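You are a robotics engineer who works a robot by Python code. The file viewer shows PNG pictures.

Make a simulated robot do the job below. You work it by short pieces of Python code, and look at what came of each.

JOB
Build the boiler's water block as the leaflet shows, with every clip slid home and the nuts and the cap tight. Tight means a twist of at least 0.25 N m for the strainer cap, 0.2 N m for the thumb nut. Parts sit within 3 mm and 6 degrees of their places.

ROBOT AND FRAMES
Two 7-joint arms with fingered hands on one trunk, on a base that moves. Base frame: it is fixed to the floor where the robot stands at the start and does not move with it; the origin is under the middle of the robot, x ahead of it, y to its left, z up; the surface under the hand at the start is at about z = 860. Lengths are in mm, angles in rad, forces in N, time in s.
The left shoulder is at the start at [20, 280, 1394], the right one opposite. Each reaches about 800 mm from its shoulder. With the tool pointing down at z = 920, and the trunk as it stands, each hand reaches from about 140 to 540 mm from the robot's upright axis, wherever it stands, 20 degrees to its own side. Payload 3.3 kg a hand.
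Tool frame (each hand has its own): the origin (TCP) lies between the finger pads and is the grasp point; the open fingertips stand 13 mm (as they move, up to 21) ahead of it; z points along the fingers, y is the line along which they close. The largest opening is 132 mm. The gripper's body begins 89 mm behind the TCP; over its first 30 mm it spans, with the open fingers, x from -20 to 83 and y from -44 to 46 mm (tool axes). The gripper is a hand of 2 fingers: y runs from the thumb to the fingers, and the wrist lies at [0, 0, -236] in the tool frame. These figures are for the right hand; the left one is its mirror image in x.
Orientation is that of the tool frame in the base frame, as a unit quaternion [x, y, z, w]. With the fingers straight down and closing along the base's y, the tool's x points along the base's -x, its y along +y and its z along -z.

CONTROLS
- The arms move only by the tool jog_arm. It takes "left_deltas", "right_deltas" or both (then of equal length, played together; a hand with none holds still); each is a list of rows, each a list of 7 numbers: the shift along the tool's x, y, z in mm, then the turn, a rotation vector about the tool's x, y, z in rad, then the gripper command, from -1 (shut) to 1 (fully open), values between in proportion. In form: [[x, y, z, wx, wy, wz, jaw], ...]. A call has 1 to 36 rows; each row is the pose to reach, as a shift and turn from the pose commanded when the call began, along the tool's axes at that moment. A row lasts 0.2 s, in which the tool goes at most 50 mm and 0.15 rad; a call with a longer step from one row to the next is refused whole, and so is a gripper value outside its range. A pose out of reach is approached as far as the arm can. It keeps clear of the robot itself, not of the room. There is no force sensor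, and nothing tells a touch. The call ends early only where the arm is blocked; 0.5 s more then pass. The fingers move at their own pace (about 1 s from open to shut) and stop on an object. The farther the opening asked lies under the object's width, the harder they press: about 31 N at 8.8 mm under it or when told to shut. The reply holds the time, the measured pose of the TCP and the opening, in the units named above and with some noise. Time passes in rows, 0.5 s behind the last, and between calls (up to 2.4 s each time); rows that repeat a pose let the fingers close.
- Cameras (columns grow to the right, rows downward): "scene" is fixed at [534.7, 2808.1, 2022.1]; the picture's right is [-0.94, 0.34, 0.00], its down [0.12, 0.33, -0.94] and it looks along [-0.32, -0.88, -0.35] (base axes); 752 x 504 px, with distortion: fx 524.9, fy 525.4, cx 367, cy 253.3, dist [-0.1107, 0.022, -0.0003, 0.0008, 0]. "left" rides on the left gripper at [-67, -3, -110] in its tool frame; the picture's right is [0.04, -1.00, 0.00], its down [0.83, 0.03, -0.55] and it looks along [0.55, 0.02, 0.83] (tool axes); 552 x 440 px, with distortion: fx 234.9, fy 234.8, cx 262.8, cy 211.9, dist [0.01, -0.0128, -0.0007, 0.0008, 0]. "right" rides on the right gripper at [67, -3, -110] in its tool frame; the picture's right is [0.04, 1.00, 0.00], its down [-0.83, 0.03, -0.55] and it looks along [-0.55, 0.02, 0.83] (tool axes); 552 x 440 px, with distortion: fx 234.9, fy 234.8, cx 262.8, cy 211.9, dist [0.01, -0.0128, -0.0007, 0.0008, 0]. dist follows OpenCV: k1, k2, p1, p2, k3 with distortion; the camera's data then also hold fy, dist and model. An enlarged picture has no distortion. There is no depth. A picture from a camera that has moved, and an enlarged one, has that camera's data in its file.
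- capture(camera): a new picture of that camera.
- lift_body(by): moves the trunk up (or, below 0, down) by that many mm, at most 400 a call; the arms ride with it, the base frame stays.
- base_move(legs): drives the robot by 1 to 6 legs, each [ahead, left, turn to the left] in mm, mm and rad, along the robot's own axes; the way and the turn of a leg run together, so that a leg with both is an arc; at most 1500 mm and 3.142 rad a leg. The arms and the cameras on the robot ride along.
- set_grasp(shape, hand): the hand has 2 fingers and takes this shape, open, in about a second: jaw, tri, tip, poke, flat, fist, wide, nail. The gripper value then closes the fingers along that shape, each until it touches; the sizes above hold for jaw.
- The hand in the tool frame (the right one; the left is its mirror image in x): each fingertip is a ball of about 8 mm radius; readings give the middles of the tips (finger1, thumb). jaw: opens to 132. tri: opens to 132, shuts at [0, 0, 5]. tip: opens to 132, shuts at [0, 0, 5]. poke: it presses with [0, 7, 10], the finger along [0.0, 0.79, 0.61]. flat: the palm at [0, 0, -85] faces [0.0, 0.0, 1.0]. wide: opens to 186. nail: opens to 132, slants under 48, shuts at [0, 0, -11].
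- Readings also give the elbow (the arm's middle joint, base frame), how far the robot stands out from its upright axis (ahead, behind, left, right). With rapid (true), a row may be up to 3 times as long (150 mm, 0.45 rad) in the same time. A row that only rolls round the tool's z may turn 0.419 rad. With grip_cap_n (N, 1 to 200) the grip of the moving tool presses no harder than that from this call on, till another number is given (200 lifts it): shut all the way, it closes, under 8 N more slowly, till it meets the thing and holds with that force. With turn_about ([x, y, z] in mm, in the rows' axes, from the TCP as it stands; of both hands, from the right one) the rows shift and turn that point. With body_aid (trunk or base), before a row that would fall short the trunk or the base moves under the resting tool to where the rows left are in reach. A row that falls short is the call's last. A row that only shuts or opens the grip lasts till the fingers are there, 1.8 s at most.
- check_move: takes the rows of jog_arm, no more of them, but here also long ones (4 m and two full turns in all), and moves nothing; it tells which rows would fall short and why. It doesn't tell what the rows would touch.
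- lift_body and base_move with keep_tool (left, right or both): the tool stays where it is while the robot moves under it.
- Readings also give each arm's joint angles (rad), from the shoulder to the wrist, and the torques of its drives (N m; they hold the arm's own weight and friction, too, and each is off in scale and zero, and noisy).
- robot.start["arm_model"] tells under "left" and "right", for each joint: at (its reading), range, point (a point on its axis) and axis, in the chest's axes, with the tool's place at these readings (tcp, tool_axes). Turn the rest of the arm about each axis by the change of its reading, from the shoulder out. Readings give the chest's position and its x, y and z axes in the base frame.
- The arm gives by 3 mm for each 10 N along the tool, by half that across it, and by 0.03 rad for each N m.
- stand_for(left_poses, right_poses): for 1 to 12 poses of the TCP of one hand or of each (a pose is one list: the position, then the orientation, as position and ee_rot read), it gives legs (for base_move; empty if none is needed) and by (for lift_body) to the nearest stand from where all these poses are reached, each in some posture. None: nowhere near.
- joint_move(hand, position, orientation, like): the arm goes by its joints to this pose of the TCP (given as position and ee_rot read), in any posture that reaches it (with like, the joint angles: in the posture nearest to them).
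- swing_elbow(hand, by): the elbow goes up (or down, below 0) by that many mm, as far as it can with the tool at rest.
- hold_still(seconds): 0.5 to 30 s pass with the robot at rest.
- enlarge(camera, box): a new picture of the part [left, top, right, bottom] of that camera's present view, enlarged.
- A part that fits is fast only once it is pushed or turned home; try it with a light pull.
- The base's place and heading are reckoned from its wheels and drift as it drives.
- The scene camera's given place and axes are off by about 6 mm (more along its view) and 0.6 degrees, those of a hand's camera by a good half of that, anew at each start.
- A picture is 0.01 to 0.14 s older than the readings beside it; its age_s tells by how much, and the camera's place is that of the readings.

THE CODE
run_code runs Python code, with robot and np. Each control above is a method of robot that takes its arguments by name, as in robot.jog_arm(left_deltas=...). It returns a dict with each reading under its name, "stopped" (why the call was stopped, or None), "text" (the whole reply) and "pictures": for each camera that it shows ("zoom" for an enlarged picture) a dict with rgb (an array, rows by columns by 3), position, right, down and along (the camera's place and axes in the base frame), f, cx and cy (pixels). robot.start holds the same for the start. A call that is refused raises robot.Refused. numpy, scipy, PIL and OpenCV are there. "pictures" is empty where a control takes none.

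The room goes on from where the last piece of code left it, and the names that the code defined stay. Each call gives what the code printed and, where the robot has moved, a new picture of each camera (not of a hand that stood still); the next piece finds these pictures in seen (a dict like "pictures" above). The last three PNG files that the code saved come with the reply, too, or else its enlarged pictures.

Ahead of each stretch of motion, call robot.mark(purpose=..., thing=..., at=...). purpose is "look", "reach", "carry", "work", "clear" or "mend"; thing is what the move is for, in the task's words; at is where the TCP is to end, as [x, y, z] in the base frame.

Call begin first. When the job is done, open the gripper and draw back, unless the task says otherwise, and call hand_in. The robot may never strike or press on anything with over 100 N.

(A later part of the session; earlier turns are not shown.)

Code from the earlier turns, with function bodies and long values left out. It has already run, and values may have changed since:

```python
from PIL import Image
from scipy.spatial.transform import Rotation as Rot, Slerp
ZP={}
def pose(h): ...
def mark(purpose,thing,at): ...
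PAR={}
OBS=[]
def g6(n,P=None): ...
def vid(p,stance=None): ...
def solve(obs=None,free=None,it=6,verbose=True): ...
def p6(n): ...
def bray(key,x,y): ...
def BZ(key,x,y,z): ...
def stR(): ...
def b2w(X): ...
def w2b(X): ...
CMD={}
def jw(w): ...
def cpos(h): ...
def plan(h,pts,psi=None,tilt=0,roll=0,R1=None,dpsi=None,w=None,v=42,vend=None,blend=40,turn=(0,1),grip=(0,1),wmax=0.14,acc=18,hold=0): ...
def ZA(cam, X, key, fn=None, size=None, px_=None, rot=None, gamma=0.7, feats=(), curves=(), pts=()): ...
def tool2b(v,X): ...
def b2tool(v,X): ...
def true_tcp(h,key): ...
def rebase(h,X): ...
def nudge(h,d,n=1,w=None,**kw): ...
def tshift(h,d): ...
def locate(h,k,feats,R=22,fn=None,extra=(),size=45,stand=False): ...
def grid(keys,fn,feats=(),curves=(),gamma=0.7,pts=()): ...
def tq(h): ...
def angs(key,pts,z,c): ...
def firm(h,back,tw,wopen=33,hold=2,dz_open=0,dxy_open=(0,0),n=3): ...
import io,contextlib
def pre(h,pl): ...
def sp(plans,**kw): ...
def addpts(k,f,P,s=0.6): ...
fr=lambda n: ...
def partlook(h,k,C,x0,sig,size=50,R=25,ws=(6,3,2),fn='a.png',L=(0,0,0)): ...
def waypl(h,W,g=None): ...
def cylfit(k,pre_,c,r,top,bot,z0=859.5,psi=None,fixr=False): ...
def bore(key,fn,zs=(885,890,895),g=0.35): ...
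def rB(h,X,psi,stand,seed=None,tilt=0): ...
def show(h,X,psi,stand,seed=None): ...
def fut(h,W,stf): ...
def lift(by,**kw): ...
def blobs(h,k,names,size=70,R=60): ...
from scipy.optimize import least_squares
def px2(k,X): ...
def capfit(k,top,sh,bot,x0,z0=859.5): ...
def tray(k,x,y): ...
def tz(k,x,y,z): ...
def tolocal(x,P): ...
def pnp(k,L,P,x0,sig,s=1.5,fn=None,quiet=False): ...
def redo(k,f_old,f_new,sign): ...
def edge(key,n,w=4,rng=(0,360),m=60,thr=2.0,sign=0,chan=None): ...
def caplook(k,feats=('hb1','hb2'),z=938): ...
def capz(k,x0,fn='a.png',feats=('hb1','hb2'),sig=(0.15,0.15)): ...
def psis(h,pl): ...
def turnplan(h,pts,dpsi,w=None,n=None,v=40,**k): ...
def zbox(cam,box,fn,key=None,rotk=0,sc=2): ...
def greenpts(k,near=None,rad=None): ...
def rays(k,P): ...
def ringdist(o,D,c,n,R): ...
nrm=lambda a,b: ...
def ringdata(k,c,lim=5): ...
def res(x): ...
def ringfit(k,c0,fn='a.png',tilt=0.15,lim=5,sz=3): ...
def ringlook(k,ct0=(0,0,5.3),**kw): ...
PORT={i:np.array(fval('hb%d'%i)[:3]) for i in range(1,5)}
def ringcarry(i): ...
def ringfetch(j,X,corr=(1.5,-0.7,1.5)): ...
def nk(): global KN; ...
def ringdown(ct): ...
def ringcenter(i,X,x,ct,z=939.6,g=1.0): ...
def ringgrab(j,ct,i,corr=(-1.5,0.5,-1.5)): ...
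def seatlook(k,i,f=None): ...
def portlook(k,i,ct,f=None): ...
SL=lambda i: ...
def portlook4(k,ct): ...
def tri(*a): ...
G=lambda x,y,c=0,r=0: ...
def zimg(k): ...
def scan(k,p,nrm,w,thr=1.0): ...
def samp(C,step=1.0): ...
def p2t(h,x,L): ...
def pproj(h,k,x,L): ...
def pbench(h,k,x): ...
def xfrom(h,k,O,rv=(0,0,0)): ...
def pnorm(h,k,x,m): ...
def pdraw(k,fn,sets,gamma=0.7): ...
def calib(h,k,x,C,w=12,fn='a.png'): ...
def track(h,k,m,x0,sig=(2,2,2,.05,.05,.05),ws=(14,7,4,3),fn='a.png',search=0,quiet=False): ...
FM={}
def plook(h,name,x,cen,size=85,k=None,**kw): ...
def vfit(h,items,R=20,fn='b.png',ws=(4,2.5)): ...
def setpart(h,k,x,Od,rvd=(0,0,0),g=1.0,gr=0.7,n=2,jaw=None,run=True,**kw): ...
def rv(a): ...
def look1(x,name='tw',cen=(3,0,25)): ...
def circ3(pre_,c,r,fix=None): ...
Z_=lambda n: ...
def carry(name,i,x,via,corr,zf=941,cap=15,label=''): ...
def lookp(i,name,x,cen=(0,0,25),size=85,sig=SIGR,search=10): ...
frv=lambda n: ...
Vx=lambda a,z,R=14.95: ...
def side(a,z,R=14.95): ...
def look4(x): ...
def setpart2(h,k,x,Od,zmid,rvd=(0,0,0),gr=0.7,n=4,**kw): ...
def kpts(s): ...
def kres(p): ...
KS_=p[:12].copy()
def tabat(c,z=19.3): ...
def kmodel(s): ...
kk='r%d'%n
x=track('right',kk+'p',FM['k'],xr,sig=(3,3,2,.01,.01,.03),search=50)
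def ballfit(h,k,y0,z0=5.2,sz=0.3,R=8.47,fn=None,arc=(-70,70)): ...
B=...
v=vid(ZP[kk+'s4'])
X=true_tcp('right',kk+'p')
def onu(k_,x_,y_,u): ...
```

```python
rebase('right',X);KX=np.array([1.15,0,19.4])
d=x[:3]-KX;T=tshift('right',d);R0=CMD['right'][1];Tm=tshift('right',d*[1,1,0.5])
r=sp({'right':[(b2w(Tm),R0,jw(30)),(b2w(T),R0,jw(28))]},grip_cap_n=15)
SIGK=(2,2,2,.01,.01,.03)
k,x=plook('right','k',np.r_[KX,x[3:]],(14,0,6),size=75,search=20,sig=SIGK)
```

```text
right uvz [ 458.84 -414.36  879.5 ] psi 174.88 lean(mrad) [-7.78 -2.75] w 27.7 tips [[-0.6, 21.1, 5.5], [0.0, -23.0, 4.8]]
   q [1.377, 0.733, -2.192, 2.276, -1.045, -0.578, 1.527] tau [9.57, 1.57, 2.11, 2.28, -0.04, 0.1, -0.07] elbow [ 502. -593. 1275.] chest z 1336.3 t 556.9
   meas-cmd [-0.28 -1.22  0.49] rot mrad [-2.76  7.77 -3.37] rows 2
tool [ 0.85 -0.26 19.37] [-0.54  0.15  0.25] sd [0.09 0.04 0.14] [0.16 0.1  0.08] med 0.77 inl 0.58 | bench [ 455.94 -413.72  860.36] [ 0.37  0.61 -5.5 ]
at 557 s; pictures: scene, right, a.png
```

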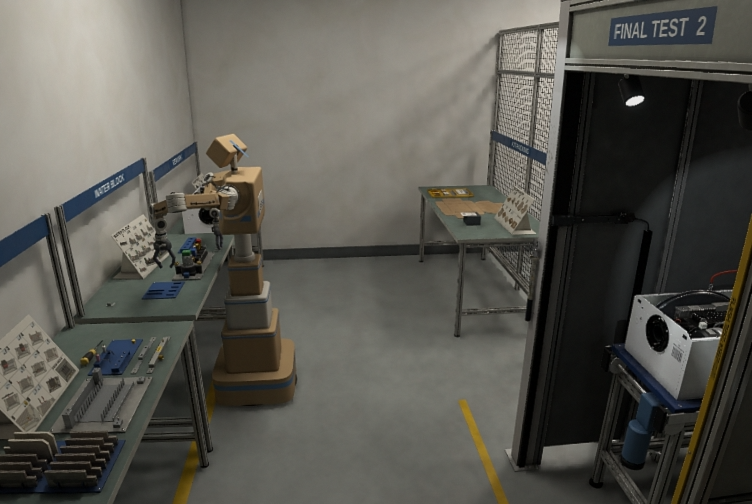

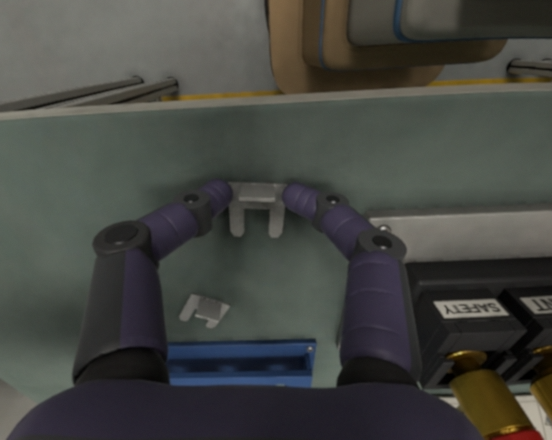

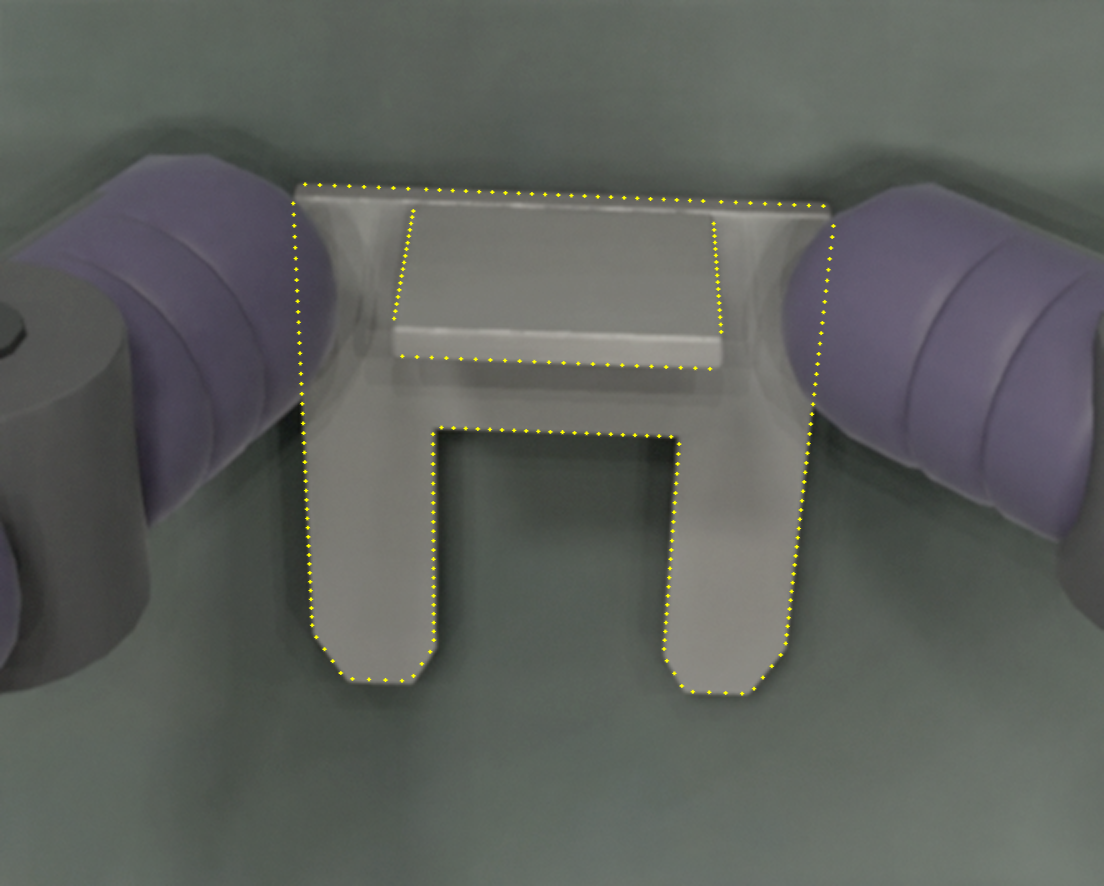

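```python
def kcurves(s,x0=19):
    P=kpts(s);C=[]
    def seg(a,b,e=0.6):
        a,b=np.array(a,float),np.array(b,float);d=(b-a)/np.linalg.norm(b-a);return ('l',a+d*e,b-d*e)
    for n_ in 'AB':
        C+=[seg(P['r'+n_]+[x0,0,0],P['o'+n_]),seg(P['o'+n_],P['to'+n_]),seg(P['to'+n_],P['ti'+n_]),seg(P['ti'+n_],P['i'+n_]),seg(P['i'+n_],P['s'+n_])]
    C+=[seg(P['sA'],P['sB']),seg(P['FA'],P['FB'],2.5),seg(P['TA'],P['TB'],2.5),seg([0,13,0],[0,-13,0])]
    return C
vv=vid(ZP[k])
for a in list(PAR):
    if a.startswith(vv+'_') and a[-1] in '345': print(a,PAR[a])
p6(v)
# level pose: same attitude error as the solved view just before
nm6=[a for a in PAR if a.startswith(v+'_')];print(nm6)
for a in nm6[3:]: PAR[a.replace(v,vv)]=PAR[a]
O,tl=pbench('right',k,x);print(O,np.degrees(tl))
Cn=O+rv(tl)@[18,0,1.6];xr=xfrom('right',k,Cn-rv([0,0,tl[2]])@[18,0,1.6],(0,0,tl[2]));print(xr[:3],np.degrees(xr[3:]))
FM['kR']=calib('right',k,xr,kcurves(KS_),w=7,fn='b.png')
T=tshift('right',[xr[0]-1.15,xr[1],0]);R0=CMD['right'][1]
r=sp({'right':[(b2w(T),R0,-1)]},grip_cap_n=15)
SIGK=(2,2,2,.05,.05,.05)
k,x=plook('right','kR',np.r_[1.15,0,xr[2:]],(14,0,6),size=75,search=16,sig=SIGK)
```

```text
v178_3 0.0
v178_4 0.0
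v178_5 0.0
v177 [ 1.6  -0.63  0.73] mrad [-1.56 -1.15  1.15] +- [0.22 0.25 0.26 1.12 1.42 1.41]
['v177_0', 'v177_1', 'v177_2', 'v177_3', 'v177_4', 'v177_5']
[ 455.98 -413.75  860.35] [ 0.3   0.52 -5.43]
[ 0.84 -0.27 19.53] [-0.26 -0.38  0.25]
0 l shift px -0.1 inl 1.0 str 19.1 | 1 l shift px 1.0 inl 1.0 str 18.9 | 2 l shift px 0.3 inl 1.0 str 16.9 | 3 l shift px -0.0 inl 1.0 str 14.8 | 4 l shift px -1.3 inl 1.0 str 18.3 | 5 l shift px -0.7 inl 1.0 str 19.2 | 6 l shift px -1.5 inl 1.0 str 19.3 | 7 l shift px 1.0 inl 1.0 str 17.4 | 8 l shift px 2.8 inl 1.0 str 19.9 | 9 l shift px 2.7 inl 1.0 str 19.2 | 10 l shift px -0.8 inl 1.0 str 17.1 | 11 l shift px -3.9 inl 1.0 str 14.2 | 12 l shift px 2.7 inl 1.0 str 11.7 | 13 l shift px 0.8 inl 0.88 str 9.4 | 
right uvz [ 459.06 -414.4   879.6 ] psi 174.88 lean(mrad) [-7.78 -2.75] w 17.3 tips [[-0.5, 16.5, 4.3], [0.4, -15.2, 4.2]]
   q [1.377, 0.733, -2.192, 2.278, -1.045, -0.578, 1.527] tau [9.1, 0.68, 2.43, 2.25, -0.11, 0.1, -0.03] elbow [ 504. -594. 1276.] chest z 1336.3 t 558.2
   meas-cmd [-0.35 -0.96  0.59] rot mrad [-2.76  7.77 -3.37] rows 1
tool [ 1.48  0.59 18.51] [0.48 0.89 0.39] sd [0.1  0.1  0.16] [0.34 0.08 0.19] med 0.35 inl 0.96 | bench [ 455.61 -412.9   861.27] [-0.61  1.35 -5.67]
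at 558 s; pictures: scene, right, b.png, a.png
```

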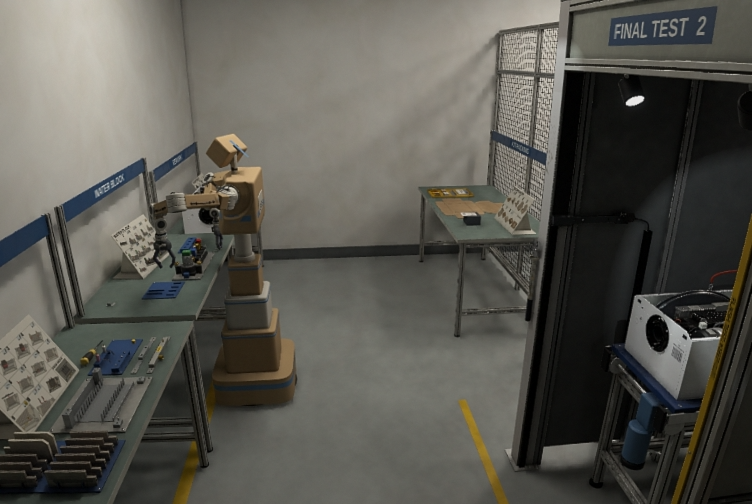

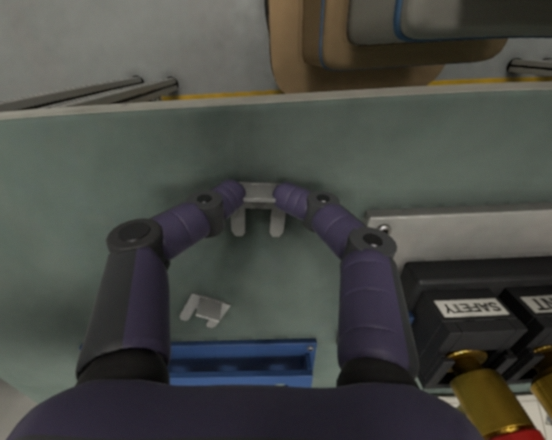

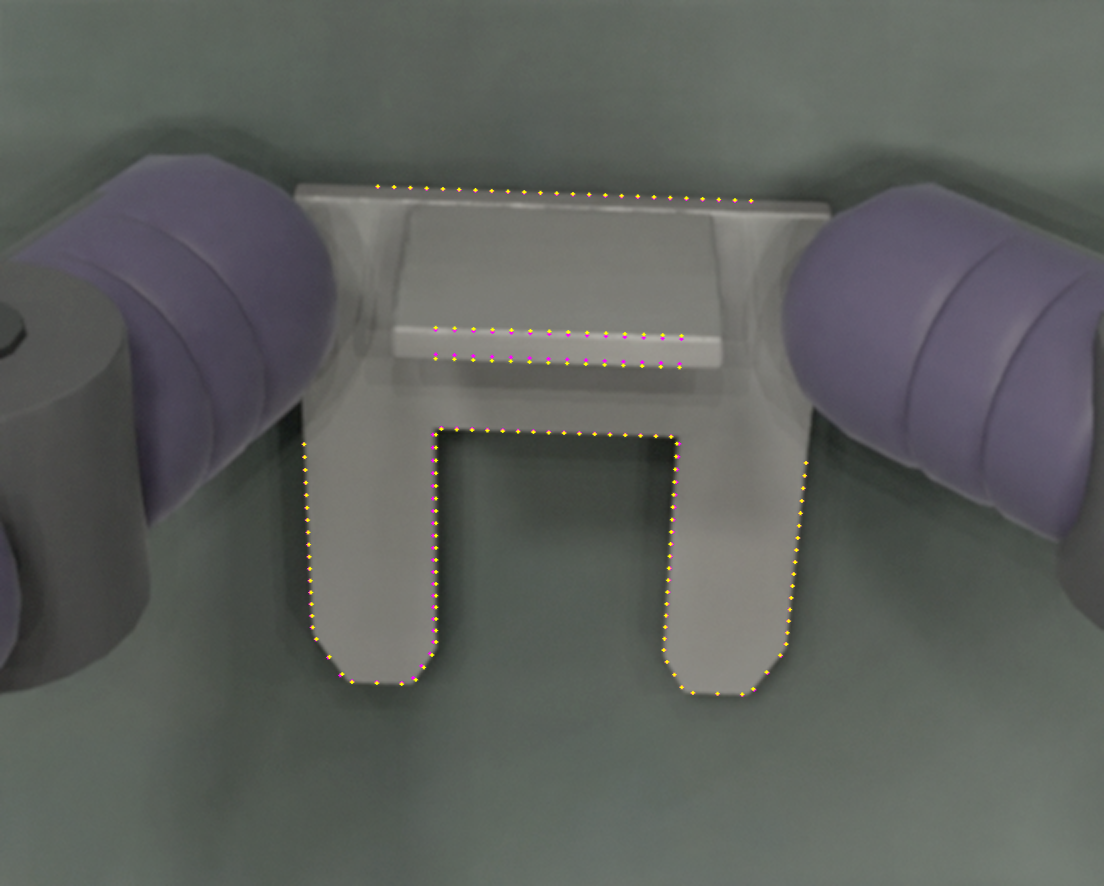

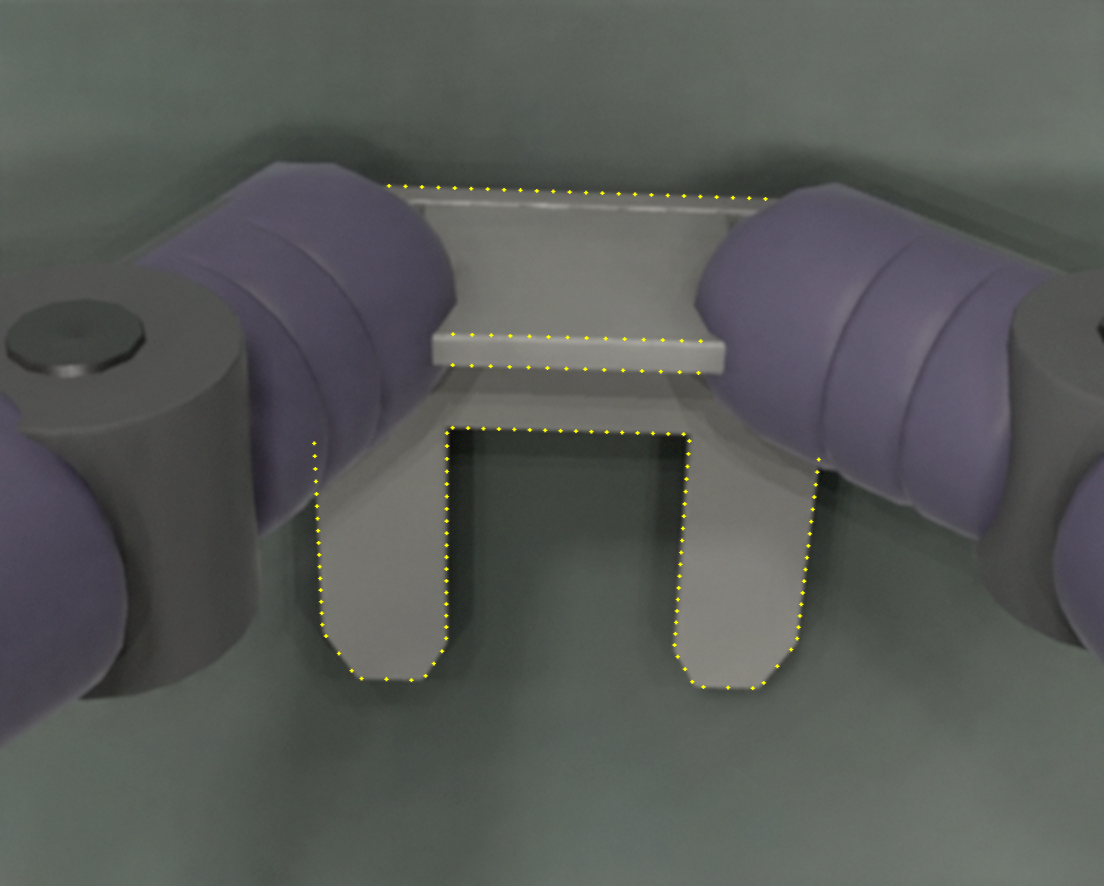

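```python
def kcarry(h,k,x,Xt,way,v=30,turn=(0.2,0.8),blend=15,pitch=0.0,**kw):
    O,tl=pbench(h,k,x);Xv=tool2b(vid(ZP[k]),np.zeros(3))[0];rebase(h,Xt);R0=CMD[h][1]
    D=Rot.from_rotvec([0,pitch,0])*Rot.from_rotvec(tl).inv();off=D.apply(Xv-O);Mb=Rot.from_matrix(stR()[0]);R1=Mb.inv()*D*Mb*R0
    pl=plan(h,[np.array(w,float)+off for w in way],R1=R1,v=v,blend=blend,turn=turn);print(off.round(1),np.round([w2b(p[0])-off for p in pl],0).tolist())
    r=sp({h:pl},**kw);print(r['stopped']);return r
Xt=np.array([457.78,-413.1,859.6+0.9])-stR()[0]@CMD['right'][1].apply(x[:3]);print(Xt,cpos('right'))
mark('carry','clip to the safety valve\'s socket',[502,-287.7,937])
r=kcarry('right',k,x,Xt,[[457.8,-413,882],[468,-345,926],[476,-290,927],[499,-287.7,923]],grip_cap_n=15)
n=nk();kk='r%d'%n
k,x=plook('right','kR',x,(22,0,4),size=80,k=kk+'p',search=12,sig=SIGK)
ZA('right',PORT[4]+[-22,0,9],kk+'s','b.png',size=70,rot=False,gamma=0.5,feats=SL(4)+['sL4','sR4','rL4','rR4'])
```

```text
[ 459.2  -413.83  879.01] [ 459.41 -413.44  879.01]
[ 1.2 -0.7 18.5] [[458.0, -413.0, 868.0], [459.0, -403.0, 888.0], [463.0, -379.0, 904.0], [466.0, -356.0, 919.0], [470.0, -330.0, 926.0], [474.0, -302.0, 927.0], [491.0, -288.0, 924.0], [499.0, -288.0, 923.0]]
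right uvz [ 501.5  -288.83  940.25] psi 180.34 lean(mrad) [16.39 12.45] w 16.9 tips [[-0.5, 16.5, 4.3], [0.4, -15.2, 4.2]]
   q [1.539, 0.264, -1.99, 2.218, -1.237, -0.305, 1.911] tau [10.62, 0.38, 3.13, 1.06, -0.16, 0.03, 0.01] elbow [ 566. -467. 1316.] chest z 1336.0 t 561.1
   meas-cmd [ 1.3  -0.4  -1.27] rot mrad [ 0.8   6.64 -6.99] rows 8
None
tool [ 2.37  0.49 18.2 ] [0.42 4.   0.31] sd [0.11 0.11 0.17] [0.34 0.08 0.2 ] med 0.47 inl 0.83 | bench [ 498.14 -286.7   924.06] [ 0.38  2.96 -0.16]
at 561 s; pictures: scene, right, a.png, b.png
```

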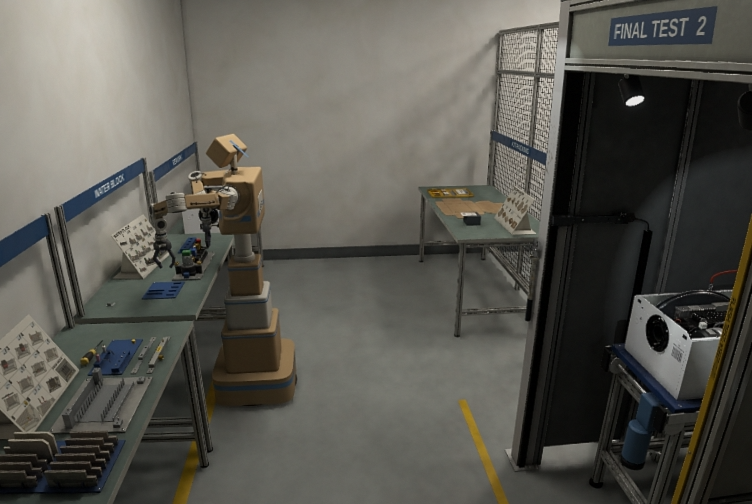

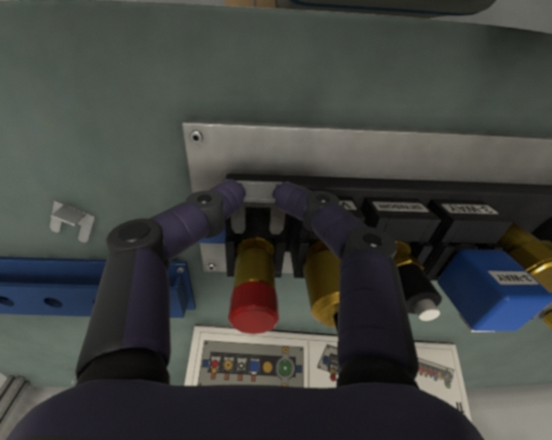

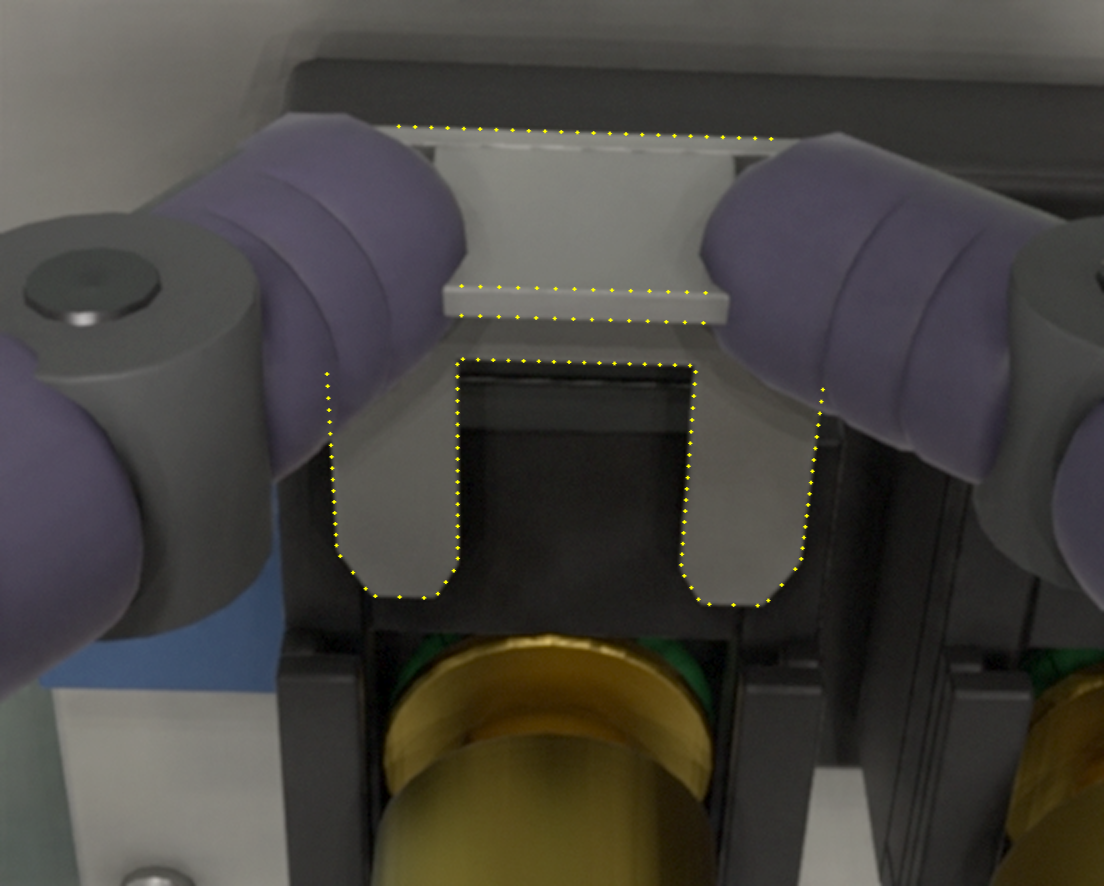

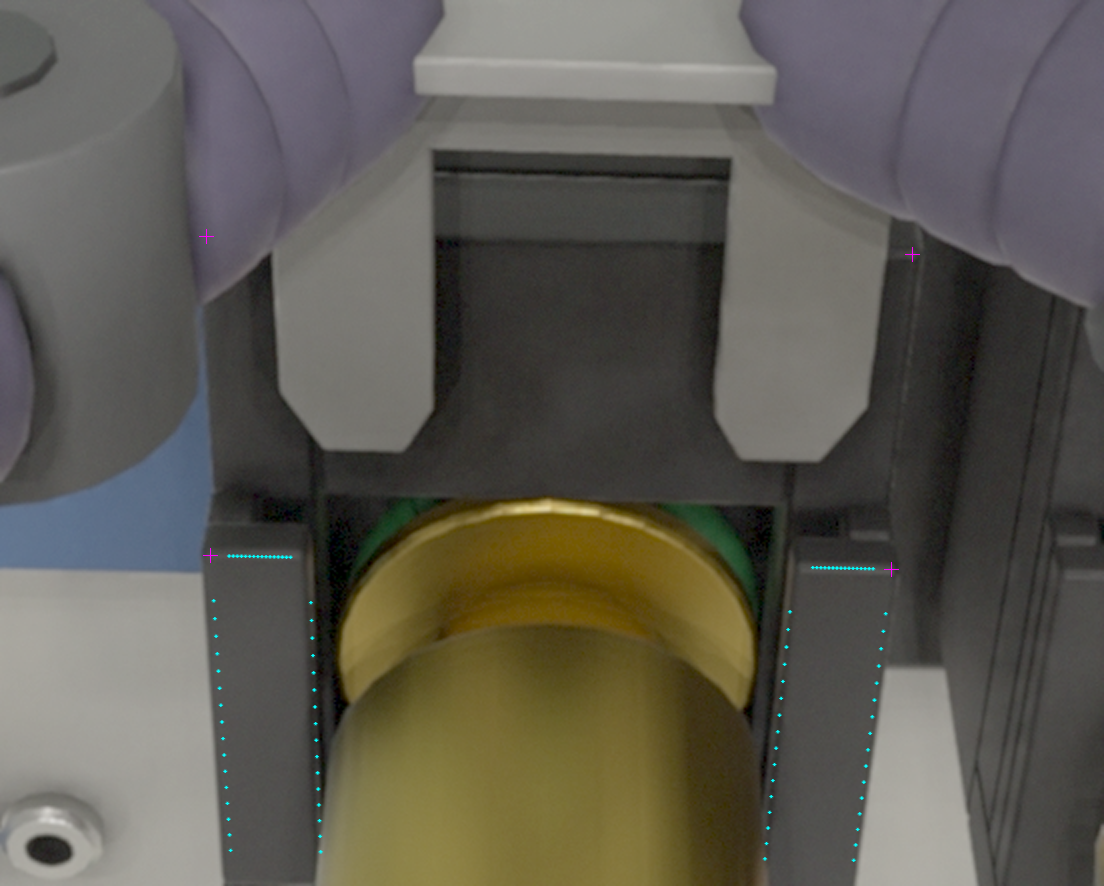

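```python
def lookk(h,i,x,name,screws=('scrFR','scrBR'),extra=(),first=False,cen=(22,0,4),lines=None):
    kk='%s%d'%(h[0],nk())
    if screws: locate(h,kk,list(screws),R=30)
    ZA(h,PORT[i]+[-14,0,9],kk+'s',size=70,rot=False)
    it=[(kk+'s',lines or ['rfL%d'%i,'rfR%d'%i,'roR%d'%i,'roL%d'%i,'riR%d'%i,'riL%d'%i])]
    for j,(P,F) in enumerate(extra): ZA(h,P,kk+'e%d'%j,size=70,rot=False);it.append((kk+'e%d'%j,F))
    vfit(h,it,R=8 if screws else 30,fn=None)
    F=[f for _,F in it for f in F]+list(screws);grid([a for a,_ in it]+[kk+'_'+s for s in screws],'b.png',feats=F,gamma=0.5)
    k,x=plook(h,name,x,cen,size=80,k=kk+'p',search=10,sig=SIGK);O,tl=pbench(h,k,x);tip=O+rv(tl)@[41.1,0,0]
    print('clip rear',(O-[*PORT[i][:2],917.1]).round(2),'tips',(tip-[*PORT[i][:2],917.1]).round(2),'roll,pitch,yaw',np.degrees(tl).round(2));return k,x
k,x=lookk('right',4,x,'kR')
```

```text
obs 2 median rms 0.44 worst [('r156_scrBR', 'scrBR', 0.4), ('r156_scrFR', 'scrFR', 0.3)]
v180 [ 1.87 -0.3  -1.33] mrad [0.71 1.05 0.79] +- [0.16 0.2  0.42 1.94 1.84 1.1 ]
right true tcp [ 502.06 -287.22  940.97]  -cmd [ 1.86  1.21 -0.55]  reading-true [-0.56 -1.61 -0.72] rot-cmd mrad [  1.67   6.59 -10.11]
obs 8 median rms 0.66 worst [('r156_scrFR', 'scrFR', 4.4), ('r156s', 'riL4', 1.3), ('r156s', 'riR4', 0.4), ('r156_scrBR', 'scrBR', 0.4), ('r156s', 'roR4', 0.4)]
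v180 [ 3.07 -0.79 -2.82] mrad [-2.92  2.38  2.29] +- [0.07 0.06 0.09 0.96 1.12 0.81]
right true tcp [ 503.35 -287.38  939.48]  -cmd [ 3.16  1.06 -2.04]  reading-true [-1.85 -1.45  0.77] rot-cmd mrad [-2.2   6.85 -8.63]
tool [ 2.4   0.56 18.14] [0.53 4.02 0.4 ] sd [0.11 0.12 0.18] [0.36 0.08 0.21] med 0.46 inl 0.82 | bench [ 501.26 -286.63  921.32] [ 0.06  3.06 -0.13]
clip rear [-62.68   1.09   4.22] tips [-21.64   1.     2.02] roll,pitch,yaw [ 0.06  3.06 -0.13]
at 561 s; pictures: b.png, a.png
```

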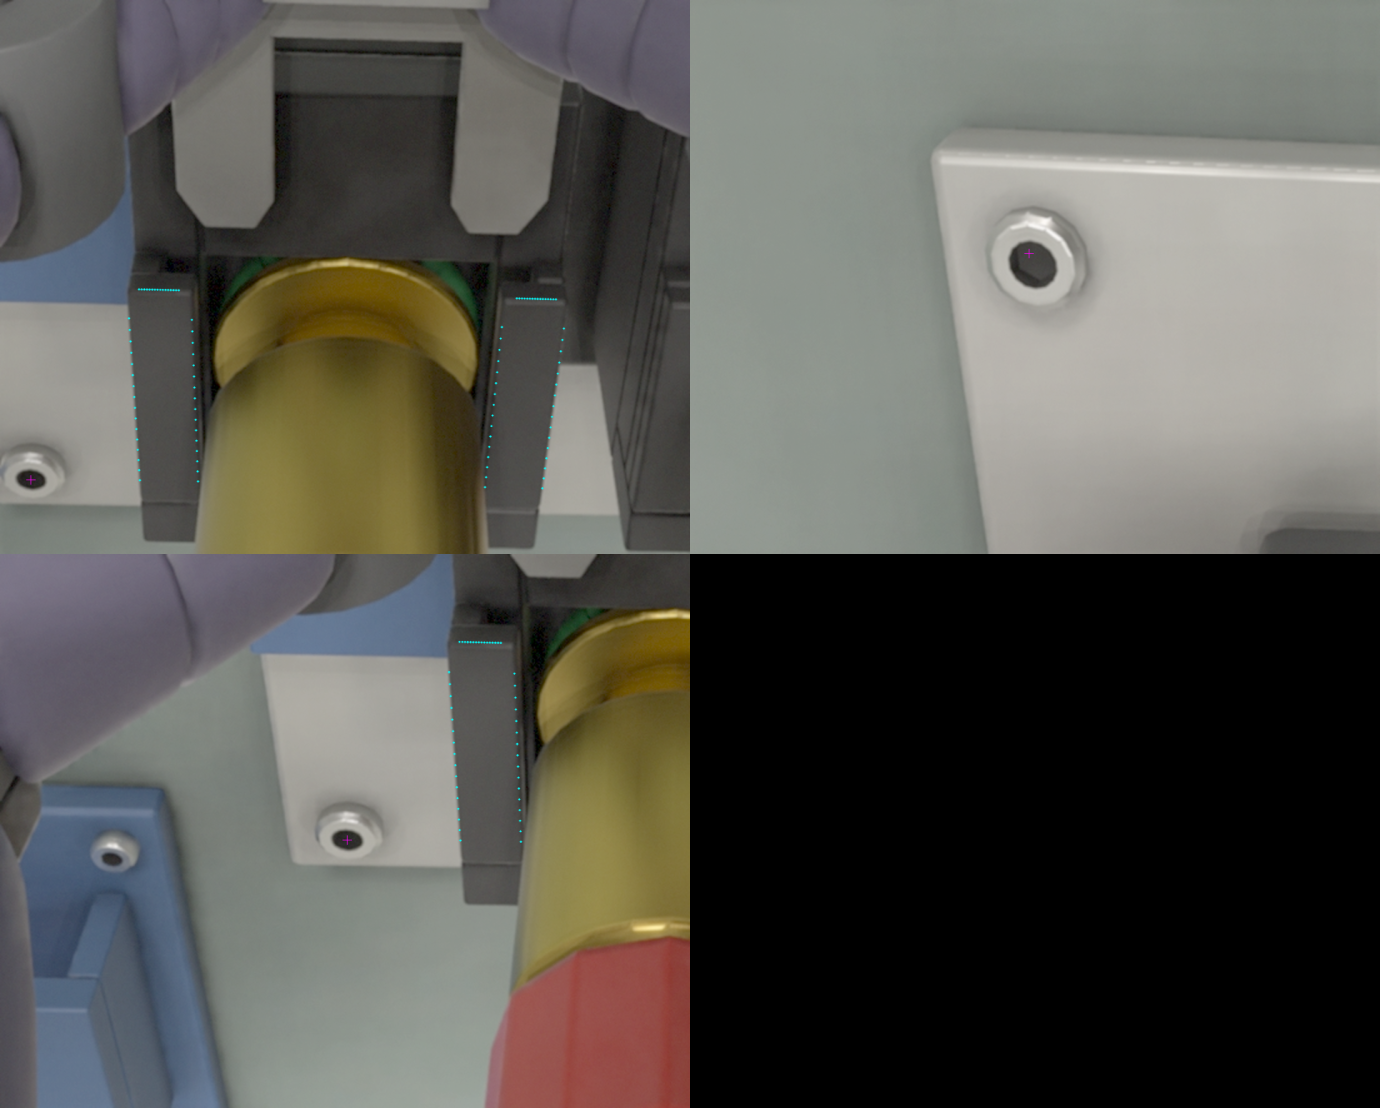

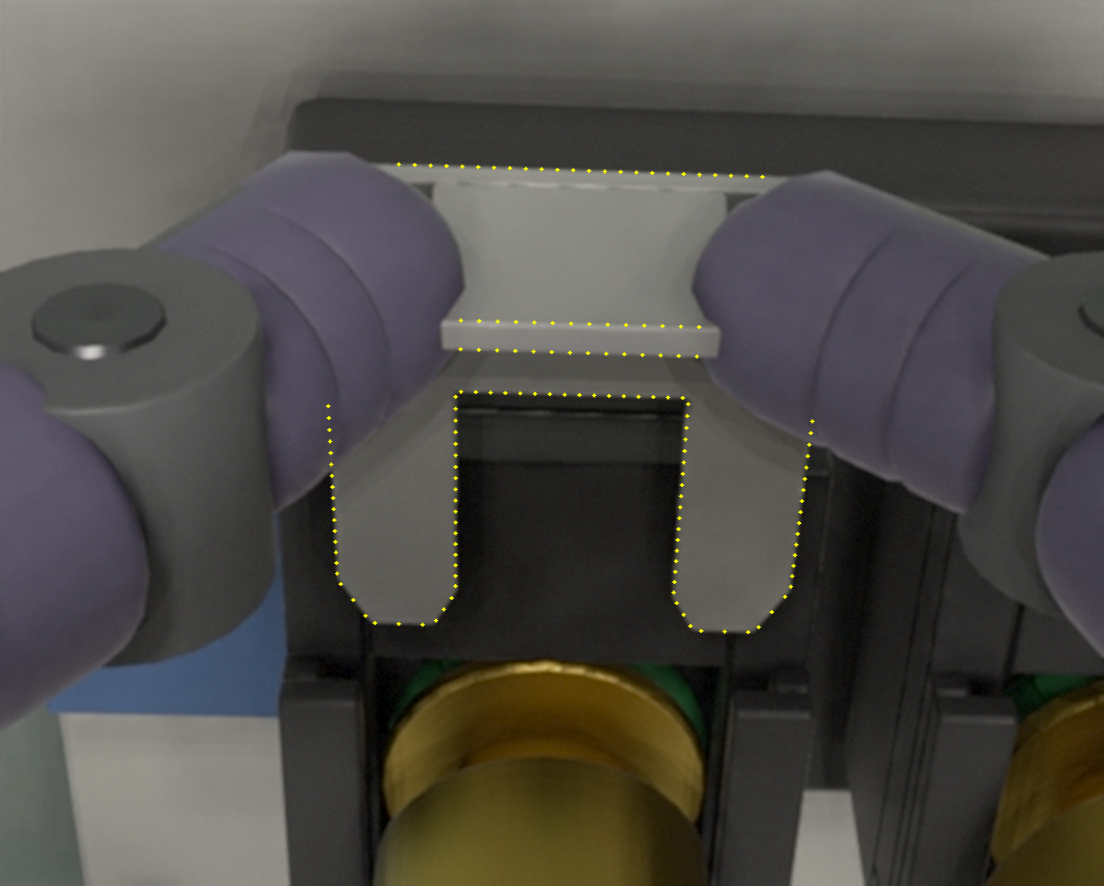

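```python
v=vid(ZP[k]);solve([o for o in OBS if o['v']==v],lambda n:n.startswith(v+'_') or n in('roV','riV'));p6(v);print(PAR['roV'],PAR['riV']);true_tcp('right',k)
def kprint(h,k,x,i):
    O,tl=pbench(h,k,x);tip=O+rv(tl)@[41.1,0,0]
    print('clip rear',(O-[*PORT[i][:2],917.1]).round(2),'tips',(tip-[*PORT[i][:2],917.1]).round(2),'roll,pitch,yaw',np.degrees(tl).round(2))
kprint('right',k,x,4)
def lookk(h,i,x,name,screws=('scrFR','scrBR'),extra=(),cen=(22,0,4),lines=None,R=30):
    kk='%s%d'%(h[0],nk())
    if screws: locate(h,kk,list(screws),R=R)
    ZA(h,PORT[i]+[-14,0,9],kk+'s',size=70,rot=False);v=vid(ZP[kk+'s'])
    it=[(kk+'s',lines or ['rfL%d'%i,'rfR%d'%i,'roR%d'%i,'roL%d'%i])]
    for j,(P,F) in enumerate(extra): ZA(h,P,kk+'e%d'%j,size=70,rot=False);it.append((kk+'e%d'%j,F))
    with contextlib.redirect_stdout(io.StringIO()): vfit(h,it,R=8 if screws else 30,fn=None)
    r0=PAR['roV'];solve([o for o in OBS if o['v']==v],lambda n:n.startswith(v+'_') or n=='roV');p6(v);print('roV',PAR['roV']);true_tcp(h,kk+'s')
    F=[f for _,F in it for f in F]+list(screws);grid([a for a,_ in it]+[kk+'_'+s for s in screws],'b.png',feats=F,gamma=0.5);PAR['roV']=r0
    k,x=plook(h,name,x,cen,size=80,k=kk+'p',search=10,sig=SIGK);kprint(h,k,x,i);return k,x
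```

```text
obs 8 median rms 0.76 worst [('r156_scrFR', 'scrFR', 2.2), ('r156s', 'riL4', 1.0), ('r156s', 'rfR4', 0.6), ('r156_scrBR', 'scrBR', 0.6), ('r156s', 'rfL4', 0.6)]
v180 [ 1.81 -0.56 -1.41] mrad [-0.76  2.04  3.3 ] +- [0.16 0.06 0.16 1.   1.19 0.85]
21.856366091075433 15.592369328016575
right true tcp [ 502.08 -287.5   940.9 ]  -cmd [ 1.88  0.94 -0.62]  reading-true [-0.58 -1.33 -0.64] rot-cmd mrad [-0.02  7.12 -7.61]
clip rear [-63.97   1.01   5.63] tips [-22.93   0.97   3.42] roll,pitch,yaw [ 0.19  3.08 -0.07]
at 561 s; pictures: none, as the robot has not moved
```

```python
mark('work','lay the clip on the socket\'s shelf',[505.5,-288.5,935.7])
rebase('right',true_tcp('right',k));r=nudge('right',[3.0,-1.0,-5.2],2,grip_cap_n=15)
k,x=lookk('right',4,x+[-0.6,0,0,0,-0.04,0],'kR')
```

```text
right true tcp [ 502.08 -287.5   940.9 ]  -cmd [ 1.88  0.94 -0.62]  reading-true [-0.58 -1.33 -0.64] rot-cmd mrad [-0.02  7.12 -7.61]
right uvz [ 502.93 -288.73  935.55] psi 180.34 lean(mrad) [16.68 10.47] w 16.9 tips [[-0.5, 16.5, 4.3], [0.4, -15.2, 4.2]]
   q [1.527, 0.271, -1.997, 2.196, -1.229, -0.314, 1.883] tau [11.04, -0.29, 3.19, 1.04, -0.09, -0.01, 0.05] elbow [ 565. -468. 1310.] chest z 1336.0 t 561.8
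   meas-cmd [-2.15 -0.23 -0.14] rot mrad [-1.17  6.35 -7.02] rows 2
obs 2 median rms 0.27 worst [('r157_scrBR', 'scrBR', 0.3), ('r157_scrFR', 'scrFR', 0.2)]
v181 [ 1.34  0.   -0.8 ] mrad [0.51 0.66 0.92] +- [0.15 0.19 0.41 1.95 1.85 1.08]
right true tcp [ 504.62 -288.84  935.41]  -cmd [-0.46 -0.34 -0.28]  reading-true [-1.69  0.11  0.14] rot-cmd mrad [ 0.38  4.5  -9.83]
obs 6 median rms 0.85 worst [('r157_scrFR', 'scrFR', 1.9), ('r157_scrBR', 'scrBR', 0.8), ('r157s', 'rfR4', 0.6), ('r157s', 'rfL4', 0.3), ('r157s', 'roR4', 0.2)]
v181 [ 1.34 -0.06 -0.35] mrad [-0.14  3.08  2.32] +- [0.16 0.06 0.15 1.03 1.24 0.89]
roV 21.842647509118752
right true tcp [ 504.63 -288.91  935.87]  -cmd [-0.44 -0.41  0.17]  reading-true [-1.7   0.18 -0.31] rot-cmd mrad [-0.93  6.63 -8.44]
tool [ 1.45  0.41 17.51] [ 0.52 -2.26  0.15] sd [0.22 0.14 0.24] [0.72 0.34 0.3 ] med 0.57 inl 0.55 | bench [ 503.48 -288.3   918.34] [ 0.16 -3.22  0.1 ]
clip rear [-60.46  -0.57   1.24] tips [-19.43  -0.51   3.55] roll,pitch,yaw [ 0.16 -3.22  0.1 ]
at 562 s; pictures: scene, right, b.png, a.png
```

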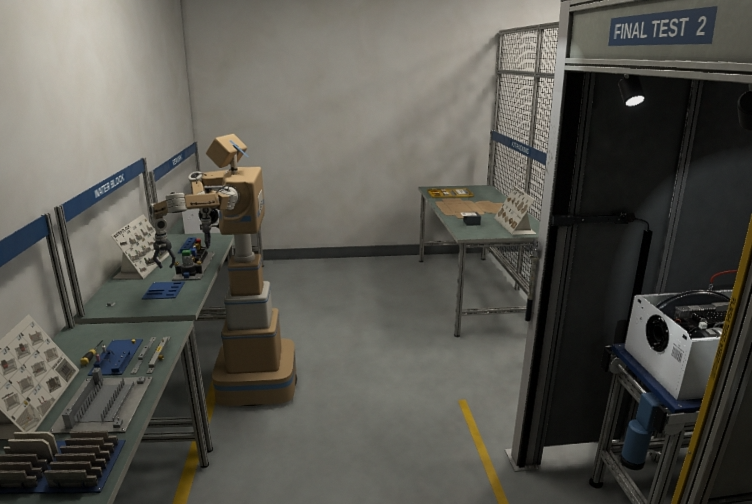

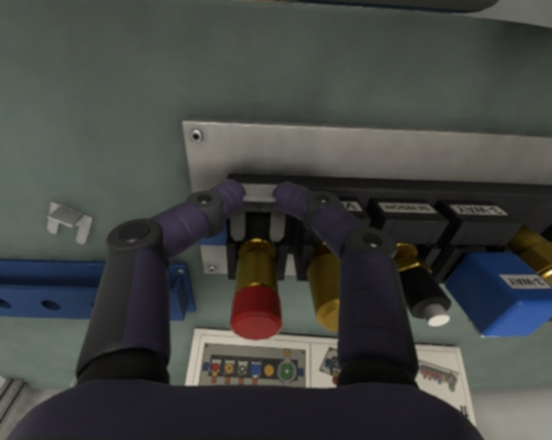

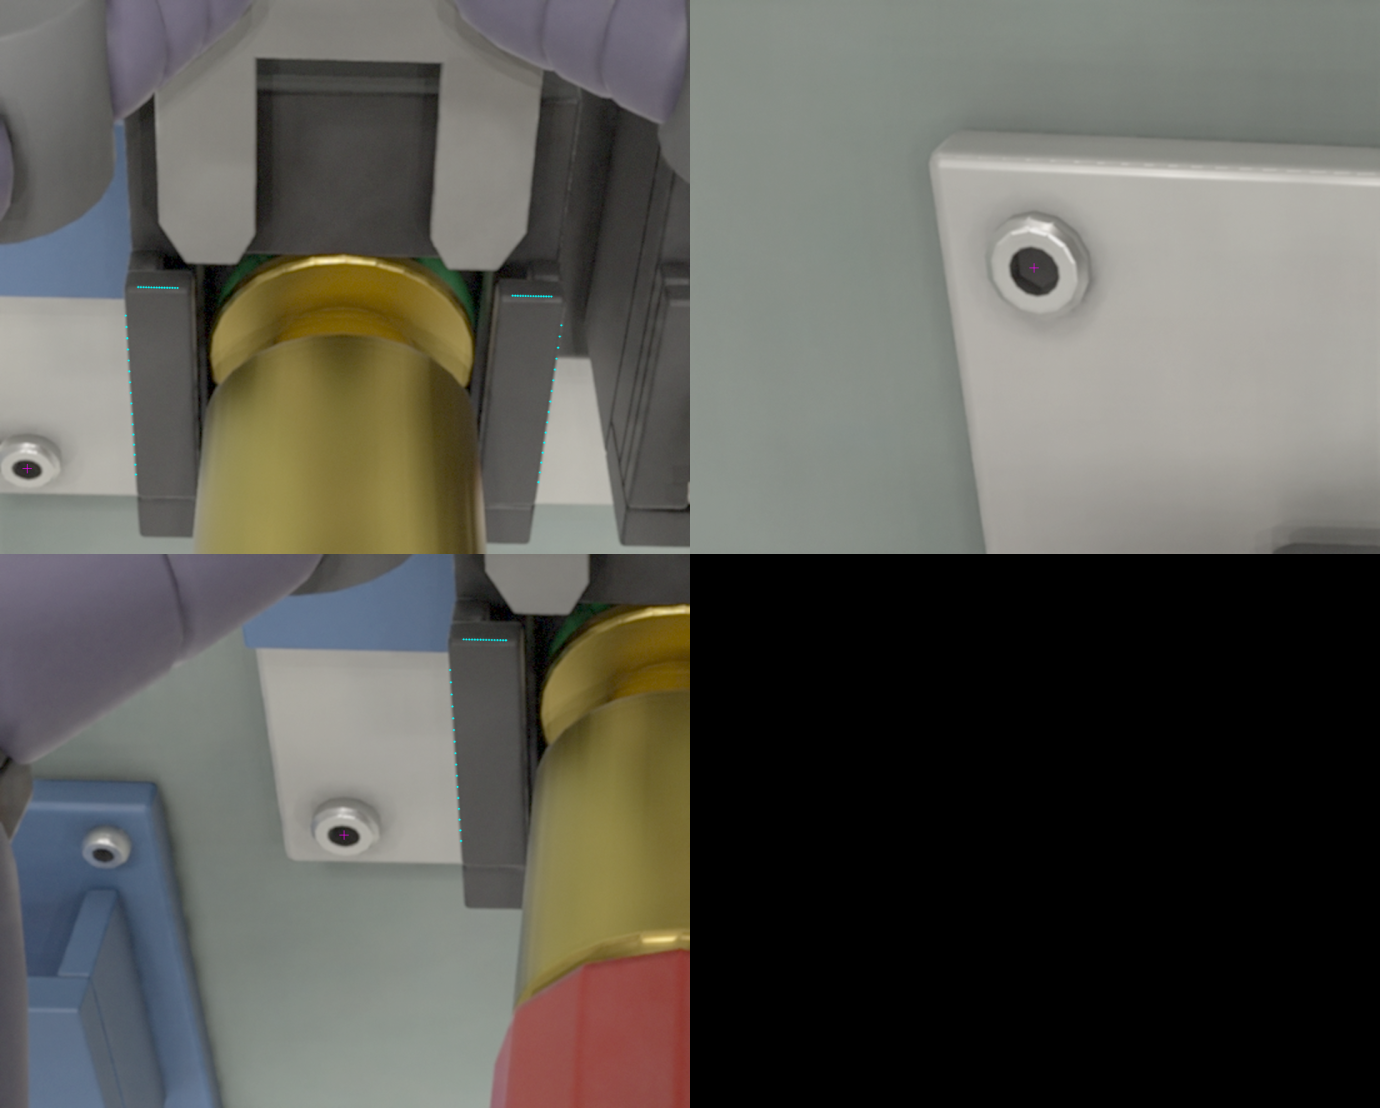

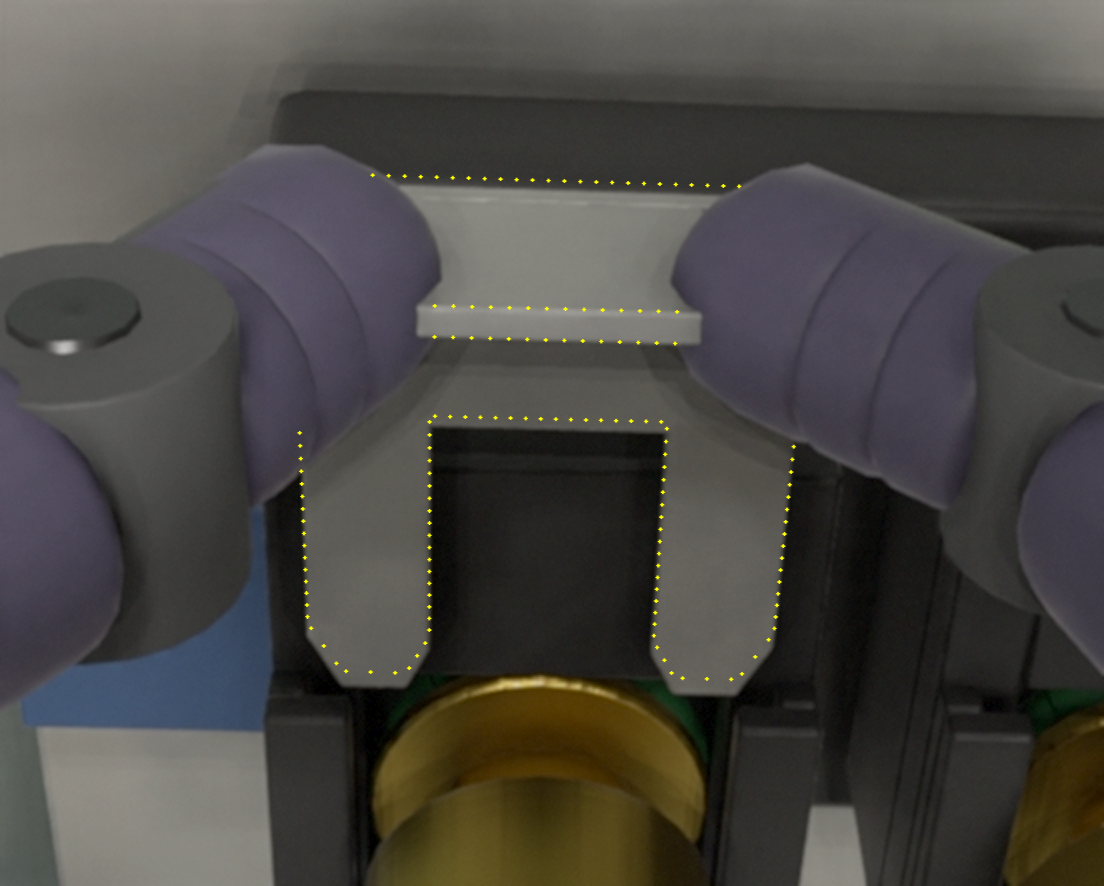

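```python
def score(h,k,m,x):
    p,nr=pnorm(h,k,x,m);d,b,ok=scan(k,p,nr,3);return (ok&(abs(d)<1.5)).mean()
def ktrack(h,k,m,x,fn='a.png'):
    best=(-1,x);piv=np.array([0.85,0,13.5]);c=p2t(h,x,piv)[0]
    for dp in np.radians(np.arange(-8,8.1,1.0)):
        y=x.copy();y[3:]=(Rot.from_rotvec([0,dp,0])*Rot.from_rotvec(x[3:])).as_rotvec();y[:3]+=c-p2t(h,y,piv)[0]
        y=track(h,k,m,y,sig=(2,2,2,.05,.08,.05),ws=(14,7,4),fn=None,quiet=True);s=score(h,k,m,y)
        if s>best[0]: best=(s,y)
    return track(h,k,m,best[1],sig=(2,2,2,.05,.08,.05),ws=(4,3),fn=fn)
x=ktrack('right',k,FM['kR'],x);kprint('right',k,x,4)
```

```text
tool [ 0.36  0.44 18.24] [ 0.4  -4.28  0.24] sd [0.11 0.1  0.16] [0.4  0.09 0.21] med 0.41 inl 0.91 | bench [ 504.58 -288.25  917.63] [ 0.29 -5.25 -0.  ]
clip rear [-59.37  -0.53   0.53] tips [-18.44  -0.54   4.29] roll,pitch,yaw [ 0.29 -5.25 -0.  ]
at 562 s; pictures: a.png
```

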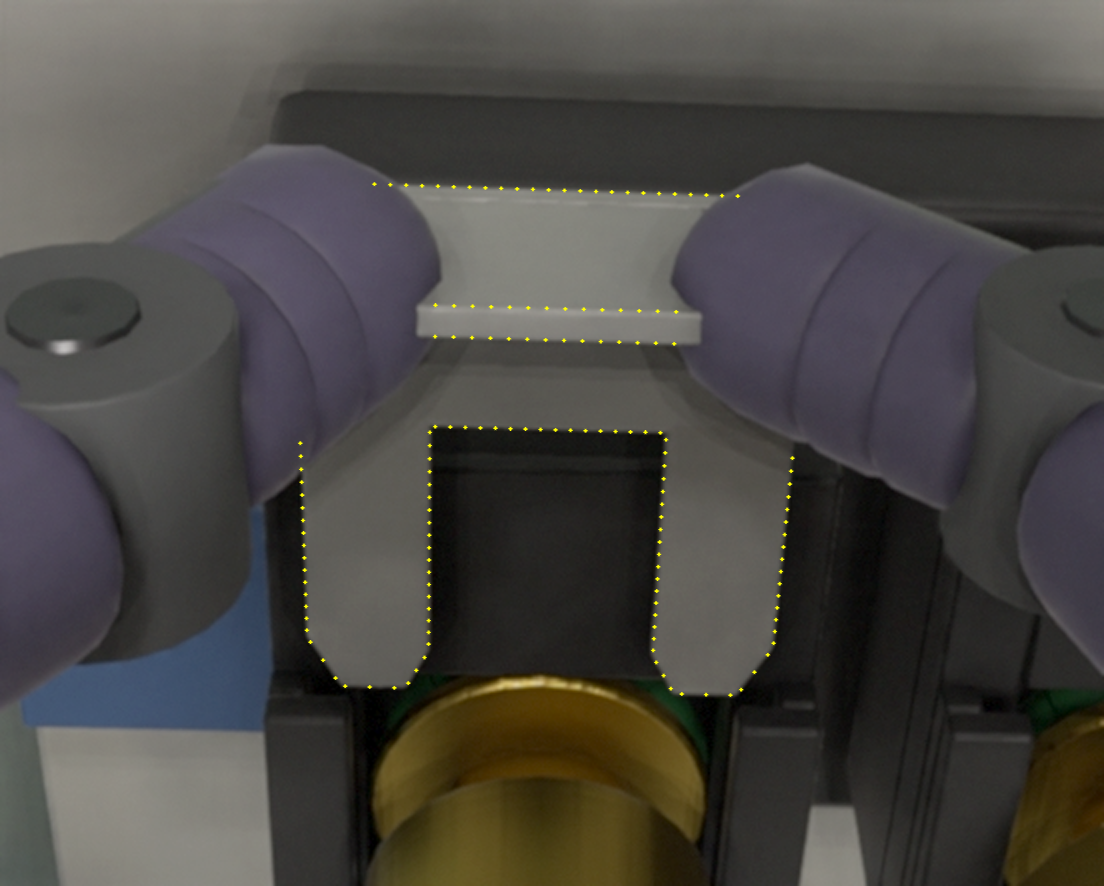

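```python
zbox('scene',[190,244,210,264],'a.png',key='s157')
im=Image.open('a.png');print(im.size);a=(np.array(im)/255.)**0.55*255;Image.fromarray(a.astype(np.uint8)).save('a.png')
ZA('right',PORT[4]+[-28,0,8],'r158z','b.png',size=48,rot=False,gamma=0.45)
```

```text
(1504, 1006)
at 562 s; pictures: a.png, b.png
```

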